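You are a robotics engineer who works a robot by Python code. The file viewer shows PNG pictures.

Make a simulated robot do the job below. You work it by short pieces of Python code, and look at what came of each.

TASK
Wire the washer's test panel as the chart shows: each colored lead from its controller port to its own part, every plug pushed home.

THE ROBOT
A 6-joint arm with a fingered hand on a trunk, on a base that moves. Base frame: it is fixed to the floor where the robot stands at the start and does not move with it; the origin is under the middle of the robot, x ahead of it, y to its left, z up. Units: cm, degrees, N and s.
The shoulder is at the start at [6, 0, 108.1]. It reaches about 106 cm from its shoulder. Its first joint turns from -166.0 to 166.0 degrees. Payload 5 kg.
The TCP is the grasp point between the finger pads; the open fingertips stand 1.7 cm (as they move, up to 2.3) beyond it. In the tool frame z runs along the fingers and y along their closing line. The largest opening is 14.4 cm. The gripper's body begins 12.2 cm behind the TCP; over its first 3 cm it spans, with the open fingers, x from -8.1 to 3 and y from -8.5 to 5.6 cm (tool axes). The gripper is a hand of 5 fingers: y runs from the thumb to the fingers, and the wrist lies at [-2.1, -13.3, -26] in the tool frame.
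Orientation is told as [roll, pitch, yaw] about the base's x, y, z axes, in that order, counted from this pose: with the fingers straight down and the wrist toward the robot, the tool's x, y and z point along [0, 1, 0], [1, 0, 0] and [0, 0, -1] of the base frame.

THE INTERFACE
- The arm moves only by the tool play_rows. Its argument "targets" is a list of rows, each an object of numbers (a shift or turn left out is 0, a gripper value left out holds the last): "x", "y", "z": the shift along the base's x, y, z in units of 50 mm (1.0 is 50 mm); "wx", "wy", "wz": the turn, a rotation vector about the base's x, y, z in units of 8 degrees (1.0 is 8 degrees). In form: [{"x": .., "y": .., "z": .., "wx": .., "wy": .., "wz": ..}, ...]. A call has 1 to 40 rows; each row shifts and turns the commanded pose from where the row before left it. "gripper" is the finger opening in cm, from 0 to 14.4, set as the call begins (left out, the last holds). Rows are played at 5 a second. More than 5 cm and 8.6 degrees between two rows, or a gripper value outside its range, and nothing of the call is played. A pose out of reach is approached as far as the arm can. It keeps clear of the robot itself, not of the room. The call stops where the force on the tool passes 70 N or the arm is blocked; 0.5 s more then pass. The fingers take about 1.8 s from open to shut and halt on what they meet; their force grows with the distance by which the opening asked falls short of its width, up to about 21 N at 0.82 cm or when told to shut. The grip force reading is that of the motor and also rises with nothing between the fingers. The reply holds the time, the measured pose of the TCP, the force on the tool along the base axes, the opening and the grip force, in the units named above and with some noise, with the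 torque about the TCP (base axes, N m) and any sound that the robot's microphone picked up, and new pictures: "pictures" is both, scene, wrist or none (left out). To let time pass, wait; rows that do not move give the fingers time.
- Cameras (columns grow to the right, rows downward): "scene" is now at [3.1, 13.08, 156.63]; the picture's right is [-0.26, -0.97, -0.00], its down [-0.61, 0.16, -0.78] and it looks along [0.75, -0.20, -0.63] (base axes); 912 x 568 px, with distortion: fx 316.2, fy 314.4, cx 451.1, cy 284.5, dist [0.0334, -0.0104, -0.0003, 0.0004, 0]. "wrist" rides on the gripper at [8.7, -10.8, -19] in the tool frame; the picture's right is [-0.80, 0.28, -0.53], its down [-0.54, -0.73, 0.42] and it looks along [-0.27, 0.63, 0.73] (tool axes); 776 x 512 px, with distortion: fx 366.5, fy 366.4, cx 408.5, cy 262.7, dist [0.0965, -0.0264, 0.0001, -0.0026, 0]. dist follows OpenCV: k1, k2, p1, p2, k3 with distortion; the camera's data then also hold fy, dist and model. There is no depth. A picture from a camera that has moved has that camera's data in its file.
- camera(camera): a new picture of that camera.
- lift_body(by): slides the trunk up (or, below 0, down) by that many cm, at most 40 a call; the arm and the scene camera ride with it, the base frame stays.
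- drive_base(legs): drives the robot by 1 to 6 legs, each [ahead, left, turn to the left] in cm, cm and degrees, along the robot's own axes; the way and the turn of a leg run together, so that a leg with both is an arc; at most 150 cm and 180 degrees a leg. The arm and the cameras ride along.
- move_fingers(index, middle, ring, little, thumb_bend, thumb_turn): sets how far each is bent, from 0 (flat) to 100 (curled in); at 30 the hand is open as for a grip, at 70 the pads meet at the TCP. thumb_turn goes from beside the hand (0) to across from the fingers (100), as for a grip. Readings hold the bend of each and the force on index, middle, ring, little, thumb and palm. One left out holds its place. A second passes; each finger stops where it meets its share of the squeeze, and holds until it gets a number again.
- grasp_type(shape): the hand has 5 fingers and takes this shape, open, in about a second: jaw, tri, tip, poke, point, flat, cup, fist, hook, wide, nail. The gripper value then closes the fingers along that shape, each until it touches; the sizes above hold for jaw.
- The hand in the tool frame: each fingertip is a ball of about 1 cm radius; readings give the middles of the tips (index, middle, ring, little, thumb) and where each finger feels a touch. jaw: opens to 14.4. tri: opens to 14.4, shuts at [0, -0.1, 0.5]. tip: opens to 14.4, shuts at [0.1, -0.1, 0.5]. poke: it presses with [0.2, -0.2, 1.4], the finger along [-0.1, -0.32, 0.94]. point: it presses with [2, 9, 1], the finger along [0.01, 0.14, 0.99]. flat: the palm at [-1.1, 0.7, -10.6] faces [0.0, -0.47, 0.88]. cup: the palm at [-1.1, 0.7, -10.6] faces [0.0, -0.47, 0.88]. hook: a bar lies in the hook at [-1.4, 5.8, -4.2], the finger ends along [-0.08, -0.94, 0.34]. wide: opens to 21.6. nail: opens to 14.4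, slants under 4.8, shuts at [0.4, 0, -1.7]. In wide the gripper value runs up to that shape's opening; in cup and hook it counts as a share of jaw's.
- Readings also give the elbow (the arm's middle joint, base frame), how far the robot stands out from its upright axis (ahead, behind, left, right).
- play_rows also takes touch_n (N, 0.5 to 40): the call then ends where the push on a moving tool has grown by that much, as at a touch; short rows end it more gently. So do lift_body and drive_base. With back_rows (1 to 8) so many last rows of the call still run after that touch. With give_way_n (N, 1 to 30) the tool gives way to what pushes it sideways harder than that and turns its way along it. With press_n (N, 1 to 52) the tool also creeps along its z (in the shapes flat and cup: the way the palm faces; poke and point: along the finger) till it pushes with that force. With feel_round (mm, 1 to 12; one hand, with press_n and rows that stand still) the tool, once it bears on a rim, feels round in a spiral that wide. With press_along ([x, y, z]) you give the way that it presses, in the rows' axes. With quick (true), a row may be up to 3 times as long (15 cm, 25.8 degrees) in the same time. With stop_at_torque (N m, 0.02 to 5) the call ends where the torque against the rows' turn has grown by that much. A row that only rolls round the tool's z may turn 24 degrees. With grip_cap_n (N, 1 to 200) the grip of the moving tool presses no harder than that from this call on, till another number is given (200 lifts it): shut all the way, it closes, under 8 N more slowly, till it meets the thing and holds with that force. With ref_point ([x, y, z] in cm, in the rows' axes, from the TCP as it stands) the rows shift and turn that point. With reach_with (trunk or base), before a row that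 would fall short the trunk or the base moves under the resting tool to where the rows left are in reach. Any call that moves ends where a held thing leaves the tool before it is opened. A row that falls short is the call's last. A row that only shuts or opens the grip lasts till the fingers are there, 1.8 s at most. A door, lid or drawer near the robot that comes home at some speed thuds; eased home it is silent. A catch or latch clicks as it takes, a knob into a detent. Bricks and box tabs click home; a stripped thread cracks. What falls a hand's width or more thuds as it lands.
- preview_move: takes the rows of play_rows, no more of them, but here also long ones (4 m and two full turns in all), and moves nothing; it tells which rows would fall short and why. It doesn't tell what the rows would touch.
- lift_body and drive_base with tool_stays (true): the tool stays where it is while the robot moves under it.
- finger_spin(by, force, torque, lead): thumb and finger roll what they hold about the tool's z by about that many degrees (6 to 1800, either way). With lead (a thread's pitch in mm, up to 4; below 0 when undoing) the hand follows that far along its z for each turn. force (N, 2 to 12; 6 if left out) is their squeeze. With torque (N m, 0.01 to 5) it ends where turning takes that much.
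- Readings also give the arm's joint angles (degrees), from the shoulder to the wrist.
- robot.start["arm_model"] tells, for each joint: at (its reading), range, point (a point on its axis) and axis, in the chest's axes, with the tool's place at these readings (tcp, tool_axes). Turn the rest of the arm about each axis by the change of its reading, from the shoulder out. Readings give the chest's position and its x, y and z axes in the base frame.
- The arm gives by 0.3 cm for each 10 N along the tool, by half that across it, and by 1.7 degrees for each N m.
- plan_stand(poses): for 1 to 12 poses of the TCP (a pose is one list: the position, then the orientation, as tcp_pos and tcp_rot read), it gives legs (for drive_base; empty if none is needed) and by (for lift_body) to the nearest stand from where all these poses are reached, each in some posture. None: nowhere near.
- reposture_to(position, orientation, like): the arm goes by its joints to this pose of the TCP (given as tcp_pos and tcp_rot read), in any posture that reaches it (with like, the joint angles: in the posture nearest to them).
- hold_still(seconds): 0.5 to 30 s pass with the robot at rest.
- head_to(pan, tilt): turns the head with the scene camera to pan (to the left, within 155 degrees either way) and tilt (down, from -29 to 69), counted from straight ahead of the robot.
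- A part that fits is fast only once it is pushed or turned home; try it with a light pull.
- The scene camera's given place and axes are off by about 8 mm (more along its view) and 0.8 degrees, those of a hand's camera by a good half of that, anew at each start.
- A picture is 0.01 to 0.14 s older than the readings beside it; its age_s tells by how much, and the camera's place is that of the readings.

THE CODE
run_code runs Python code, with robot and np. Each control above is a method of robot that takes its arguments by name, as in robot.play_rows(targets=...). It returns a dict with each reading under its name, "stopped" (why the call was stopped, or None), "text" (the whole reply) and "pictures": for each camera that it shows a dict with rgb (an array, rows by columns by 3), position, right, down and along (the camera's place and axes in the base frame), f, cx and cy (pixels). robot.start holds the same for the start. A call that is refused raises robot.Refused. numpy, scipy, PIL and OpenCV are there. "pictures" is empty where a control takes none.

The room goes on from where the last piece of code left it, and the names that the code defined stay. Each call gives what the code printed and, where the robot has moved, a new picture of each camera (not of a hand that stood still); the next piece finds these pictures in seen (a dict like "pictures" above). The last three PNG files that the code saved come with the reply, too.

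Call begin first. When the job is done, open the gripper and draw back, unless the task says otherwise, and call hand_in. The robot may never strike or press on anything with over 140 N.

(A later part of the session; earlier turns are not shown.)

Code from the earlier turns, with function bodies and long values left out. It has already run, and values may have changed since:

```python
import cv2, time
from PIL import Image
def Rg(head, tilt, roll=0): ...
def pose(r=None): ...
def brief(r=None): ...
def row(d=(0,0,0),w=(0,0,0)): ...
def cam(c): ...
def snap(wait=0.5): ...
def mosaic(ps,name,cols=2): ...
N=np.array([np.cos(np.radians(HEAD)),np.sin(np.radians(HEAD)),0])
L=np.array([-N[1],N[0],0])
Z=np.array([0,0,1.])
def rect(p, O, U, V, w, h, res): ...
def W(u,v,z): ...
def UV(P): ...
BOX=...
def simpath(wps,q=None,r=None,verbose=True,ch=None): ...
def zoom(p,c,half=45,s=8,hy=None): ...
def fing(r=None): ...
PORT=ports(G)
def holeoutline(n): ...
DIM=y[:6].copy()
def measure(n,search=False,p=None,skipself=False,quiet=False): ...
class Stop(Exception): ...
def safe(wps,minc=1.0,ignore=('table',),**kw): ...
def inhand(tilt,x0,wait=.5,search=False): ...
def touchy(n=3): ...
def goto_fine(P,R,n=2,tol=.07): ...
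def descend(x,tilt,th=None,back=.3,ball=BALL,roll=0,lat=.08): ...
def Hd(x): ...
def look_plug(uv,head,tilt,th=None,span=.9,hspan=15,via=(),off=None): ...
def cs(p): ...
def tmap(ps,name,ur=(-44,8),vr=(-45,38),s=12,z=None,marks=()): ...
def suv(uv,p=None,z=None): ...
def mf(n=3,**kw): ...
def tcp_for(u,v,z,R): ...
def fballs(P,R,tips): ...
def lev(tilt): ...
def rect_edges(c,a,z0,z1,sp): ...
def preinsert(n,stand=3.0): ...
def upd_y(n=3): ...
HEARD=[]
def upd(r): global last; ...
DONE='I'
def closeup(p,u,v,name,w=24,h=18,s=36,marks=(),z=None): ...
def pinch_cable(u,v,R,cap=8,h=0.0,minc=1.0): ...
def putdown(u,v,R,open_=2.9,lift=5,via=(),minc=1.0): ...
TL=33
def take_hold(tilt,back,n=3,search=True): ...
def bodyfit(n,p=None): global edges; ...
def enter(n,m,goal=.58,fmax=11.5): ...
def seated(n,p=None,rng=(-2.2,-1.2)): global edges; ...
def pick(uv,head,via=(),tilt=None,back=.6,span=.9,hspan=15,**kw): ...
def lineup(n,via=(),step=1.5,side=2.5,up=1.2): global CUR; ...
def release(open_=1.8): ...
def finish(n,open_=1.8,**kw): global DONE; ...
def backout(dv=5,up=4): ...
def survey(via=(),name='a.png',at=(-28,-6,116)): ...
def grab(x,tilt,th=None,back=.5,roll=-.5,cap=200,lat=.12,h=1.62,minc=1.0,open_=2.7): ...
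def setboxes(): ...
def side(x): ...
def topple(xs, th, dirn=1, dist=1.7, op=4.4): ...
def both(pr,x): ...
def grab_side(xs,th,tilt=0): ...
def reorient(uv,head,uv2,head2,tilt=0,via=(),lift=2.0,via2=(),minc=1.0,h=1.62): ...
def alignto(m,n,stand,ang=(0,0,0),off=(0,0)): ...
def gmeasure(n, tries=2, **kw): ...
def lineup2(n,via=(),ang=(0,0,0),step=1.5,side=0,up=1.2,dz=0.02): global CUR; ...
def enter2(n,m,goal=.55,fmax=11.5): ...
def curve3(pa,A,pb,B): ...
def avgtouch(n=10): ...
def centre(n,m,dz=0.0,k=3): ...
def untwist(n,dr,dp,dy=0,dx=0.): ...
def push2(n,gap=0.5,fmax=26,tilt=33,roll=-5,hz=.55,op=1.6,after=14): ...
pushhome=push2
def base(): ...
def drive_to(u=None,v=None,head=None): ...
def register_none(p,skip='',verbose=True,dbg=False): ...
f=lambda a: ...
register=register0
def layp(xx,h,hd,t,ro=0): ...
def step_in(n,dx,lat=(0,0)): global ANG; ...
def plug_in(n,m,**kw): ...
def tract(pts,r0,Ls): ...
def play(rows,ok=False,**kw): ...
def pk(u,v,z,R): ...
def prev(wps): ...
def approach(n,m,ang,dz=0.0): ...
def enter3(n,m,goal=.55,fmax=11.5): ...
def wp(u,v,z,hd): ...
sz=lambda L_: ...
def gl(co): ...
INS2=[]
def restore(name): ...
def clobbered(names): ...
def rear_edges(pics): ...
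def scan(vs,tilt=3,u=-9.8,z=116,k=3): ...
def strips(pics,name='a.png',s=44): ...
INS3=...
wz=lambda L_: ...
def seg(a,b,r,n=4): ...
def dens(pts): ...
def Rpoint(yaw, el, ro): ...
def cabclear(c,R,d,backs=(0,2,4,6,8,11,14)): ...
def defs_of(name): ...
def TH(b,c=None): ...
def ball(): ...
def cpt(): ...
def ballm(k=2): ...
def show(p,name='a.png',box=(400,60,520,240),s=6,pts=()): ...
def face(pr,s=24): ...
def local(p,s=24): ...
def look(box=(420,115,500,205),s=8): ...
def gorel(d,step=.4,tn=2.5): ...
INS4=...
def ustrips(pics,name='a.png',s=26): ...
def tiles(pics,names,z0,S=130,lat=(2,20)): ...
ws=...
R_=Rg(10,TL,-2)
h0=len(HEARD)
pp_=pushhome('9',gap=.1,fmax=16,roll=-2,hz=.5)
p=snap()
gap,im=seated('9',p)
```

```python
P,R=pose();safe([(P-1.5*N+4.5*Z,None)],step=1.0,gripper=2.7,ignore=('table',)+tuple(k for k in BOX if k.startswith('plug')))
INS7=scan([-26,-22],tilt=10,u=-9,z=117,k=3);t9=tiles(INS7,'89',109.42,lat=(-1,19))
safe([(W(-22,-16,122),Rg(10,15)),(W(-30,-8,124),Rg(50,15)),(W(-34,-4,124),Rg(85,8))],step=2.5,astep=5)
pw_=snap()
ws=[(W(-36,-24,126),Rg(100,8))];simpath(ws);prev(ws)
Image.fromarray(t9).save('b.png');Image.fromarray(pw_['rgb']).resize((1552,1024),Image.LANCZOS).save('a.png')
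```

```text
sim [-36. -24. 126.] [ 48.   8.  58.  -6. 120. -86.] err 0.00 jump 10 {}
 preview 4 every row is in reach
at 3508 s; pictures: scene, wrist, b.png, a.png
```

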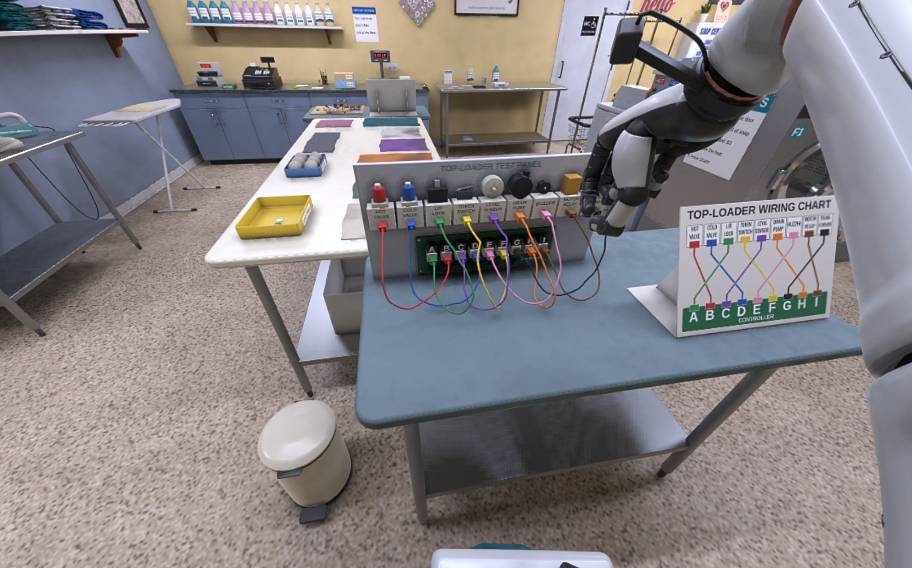

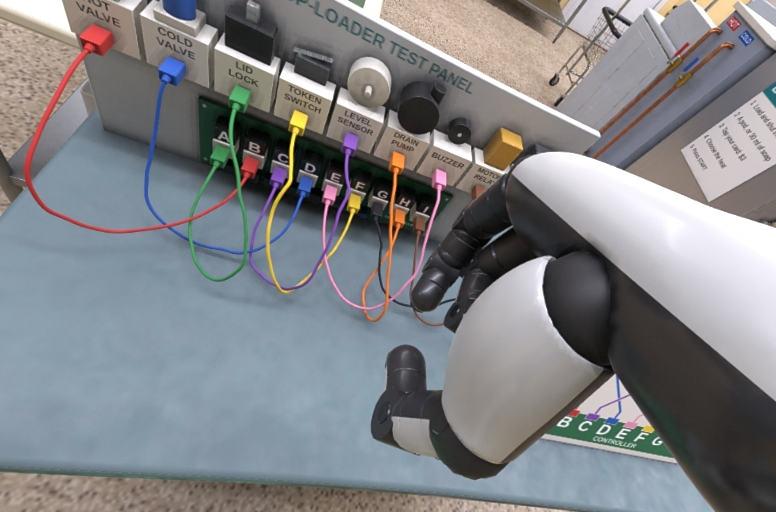

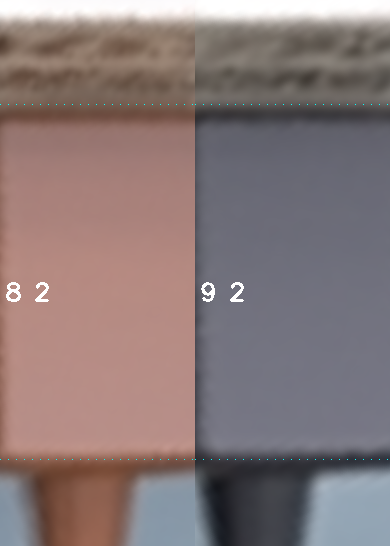

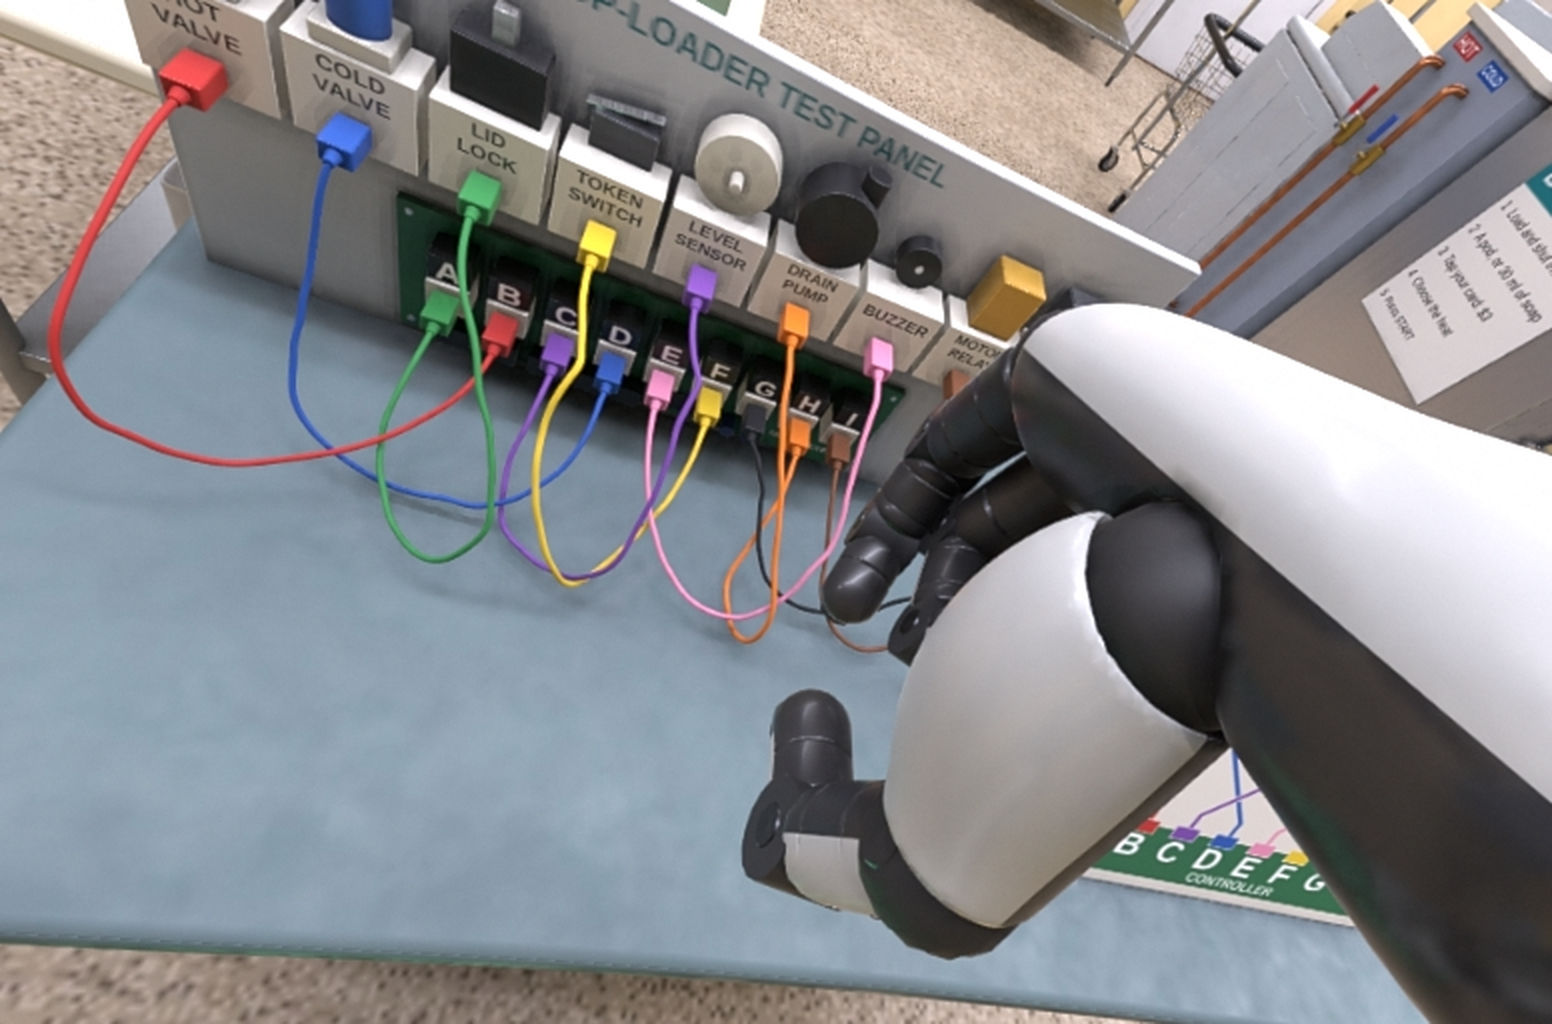

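```python
s3=cam('scene');ch_=cv2.resize(s3['rgb'][190:345,670:845],None,fx=5,fy=5,interpolation=cv2.INTER_LANCZOS4)
ws=[(W(-44,8,126),Rg(95,5))]
simpath(ws)
if prev(ws): safe(ws,step=2)
upd(robot.grasp_type(shape='jaw'));play([row()]*10,gripper=14.4);upd(robot.hold_still(seconds=2));brief();fing()
s4=cam('scene');pn_=cv2.resize(s3['rgb'][165:320,365:625],None,fx=5,fy=5,interpolation=cv2.INTER_LANCZOS4)
Image.fromarray(ch_).save('a.png');Image.fromarray(pn_).save('b.png')
```

```text
sim [-44.   8. 126.] [  2. -36.  96. -23. 102. -35.] err 0.00 jump 6 {}
 preview 3 would fall short: row 2, 3 (row 2: the arm would meet the robot's body; short by 1.1 cm and 1.0 degrees; the last pose is in reach with the trunk moved by -10.0 cm; with reach_with the robot looks for
t 3512.9 P [58.46, -0.96, 123.86] rot [7.9, 0.4, -5.2] F [-0.15, -0.05, 0.08] w 14.14 gf 0.0 q [19.2, -20.4, 0.0, 89.1, -12.2, 92.0, -38.0] stop None {}
   ff [0.0, 0.0, 0.0, 0.1, 0.0, 0.0] touch None tips [0.81, 8.01, 0.43] [0.05, -8.32, 0.29]
at 3513 s; pictures: scene, wrist, a.png, b.png
```

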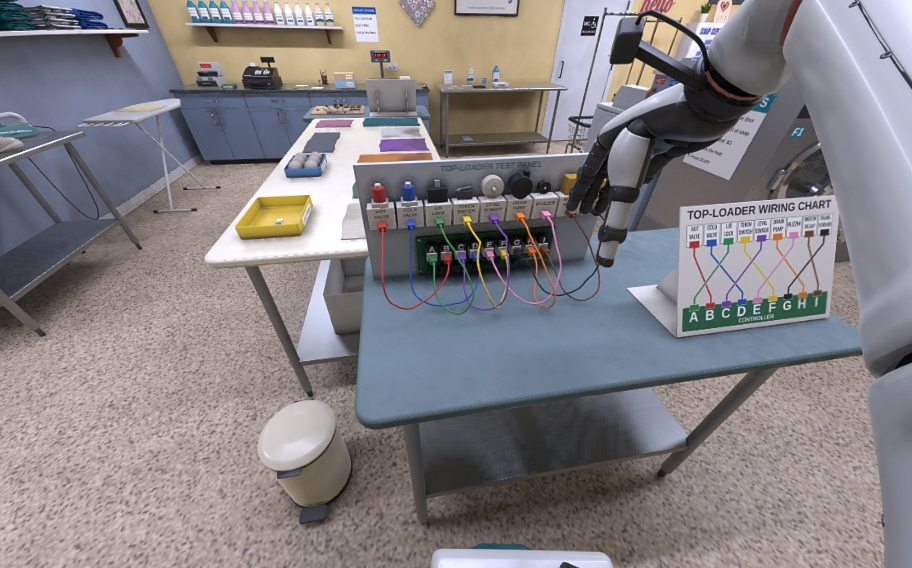

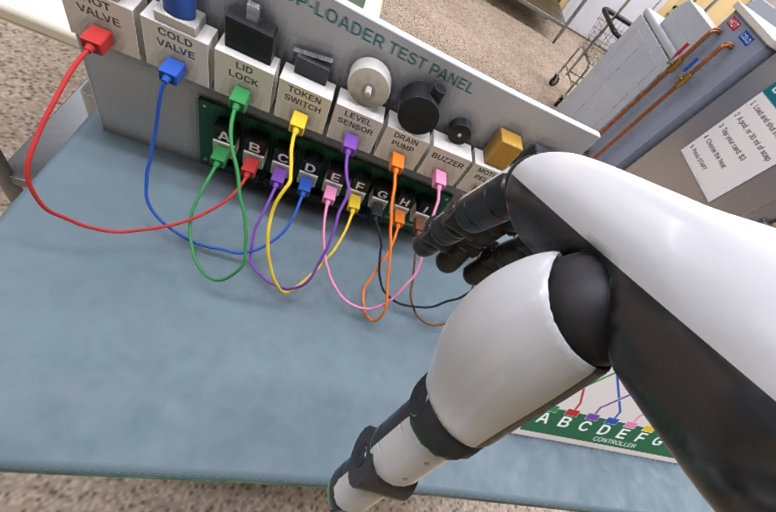

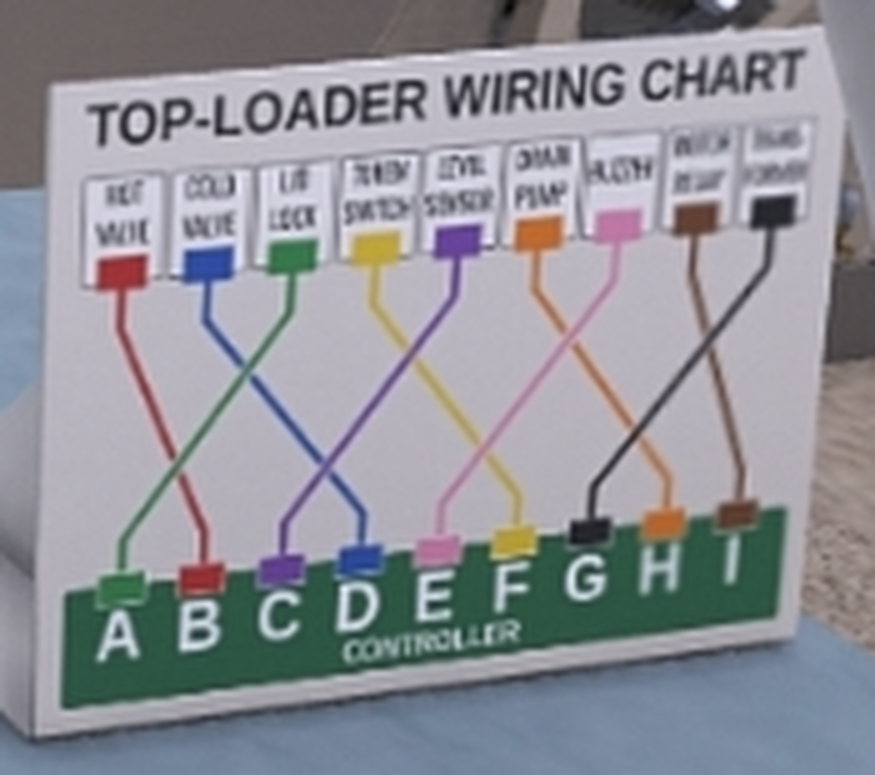

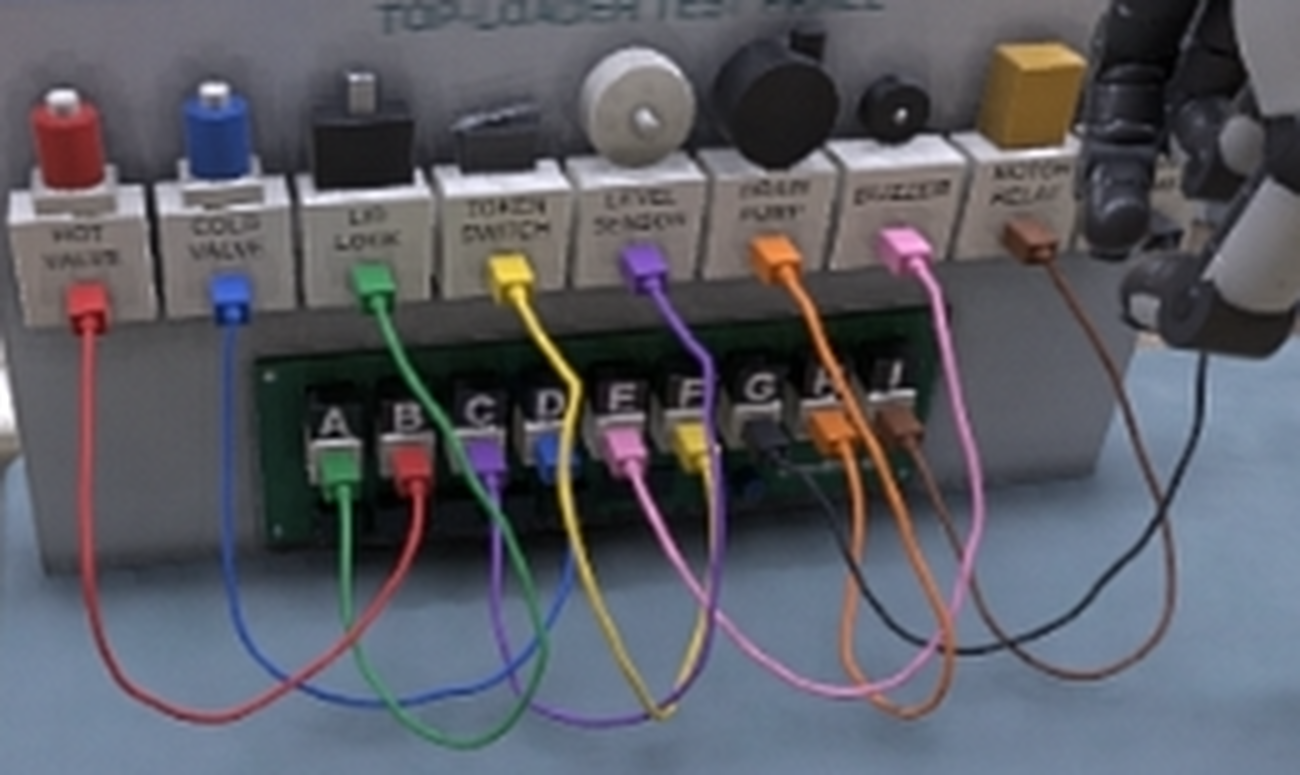

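```python
r=upd(robot.drive_base(legs=[[-12,0,0]]));print(r['stopped'],r['robot x, y, heading']);upd(robot.hold_still(seconds=3));brief();fing();print(UV(pose()[0]))
```

```text
None [0.13, 4.22, -0.3]
t 3517.5 P [46.71, -0.86, 123.78] rot [7.9, 0.4, -5.2] F [0.05, -0.02, 0.18] w 14.14 gf 0.1 q [19.3, -20.3, 0.0, 89.0, -12.1, 92.0, -38.1] stop None {}
   ff [0.0, 0.1, 0.0, 0.0, 0.1, 0.1] touch None tips [0.81, 8.01, 0.43] [0.05, -8.32, 0.29]
[-45.64  -1.88 123.78]
at 3517 s; pictures: scene, wrist
```

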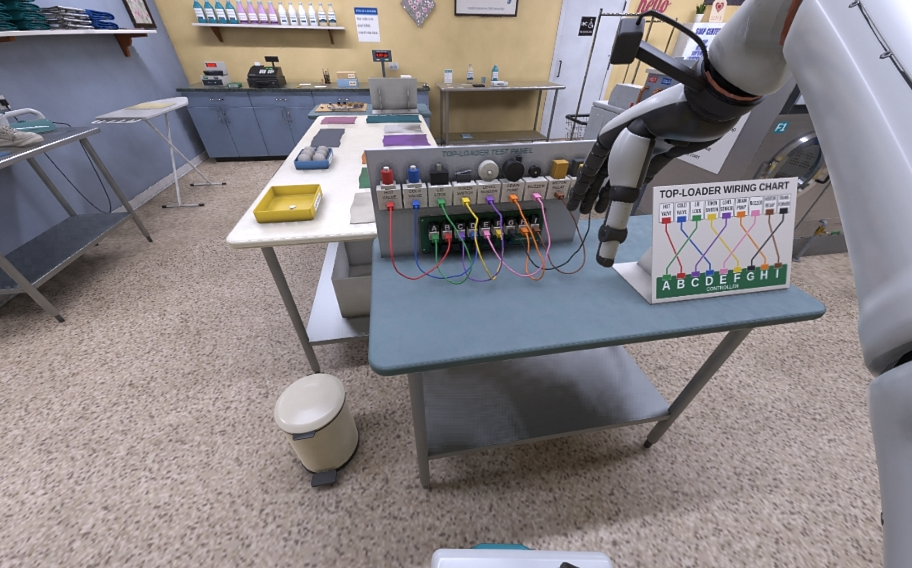

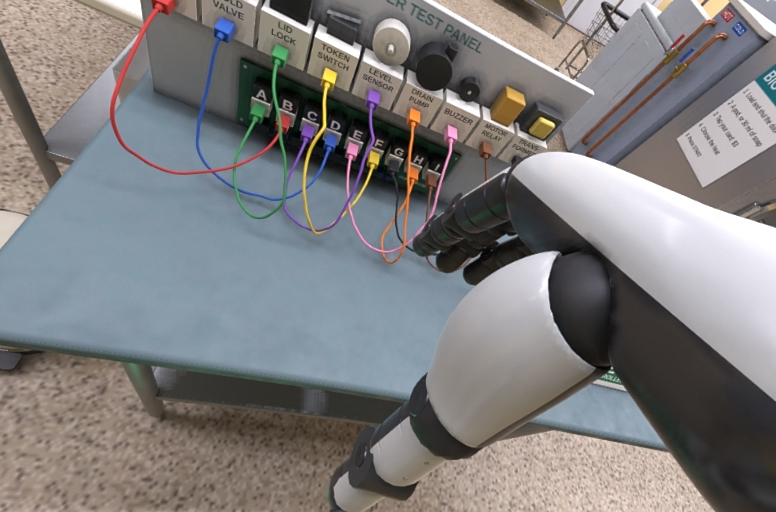

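Request:
hand_in()

```text
Handed in.
```

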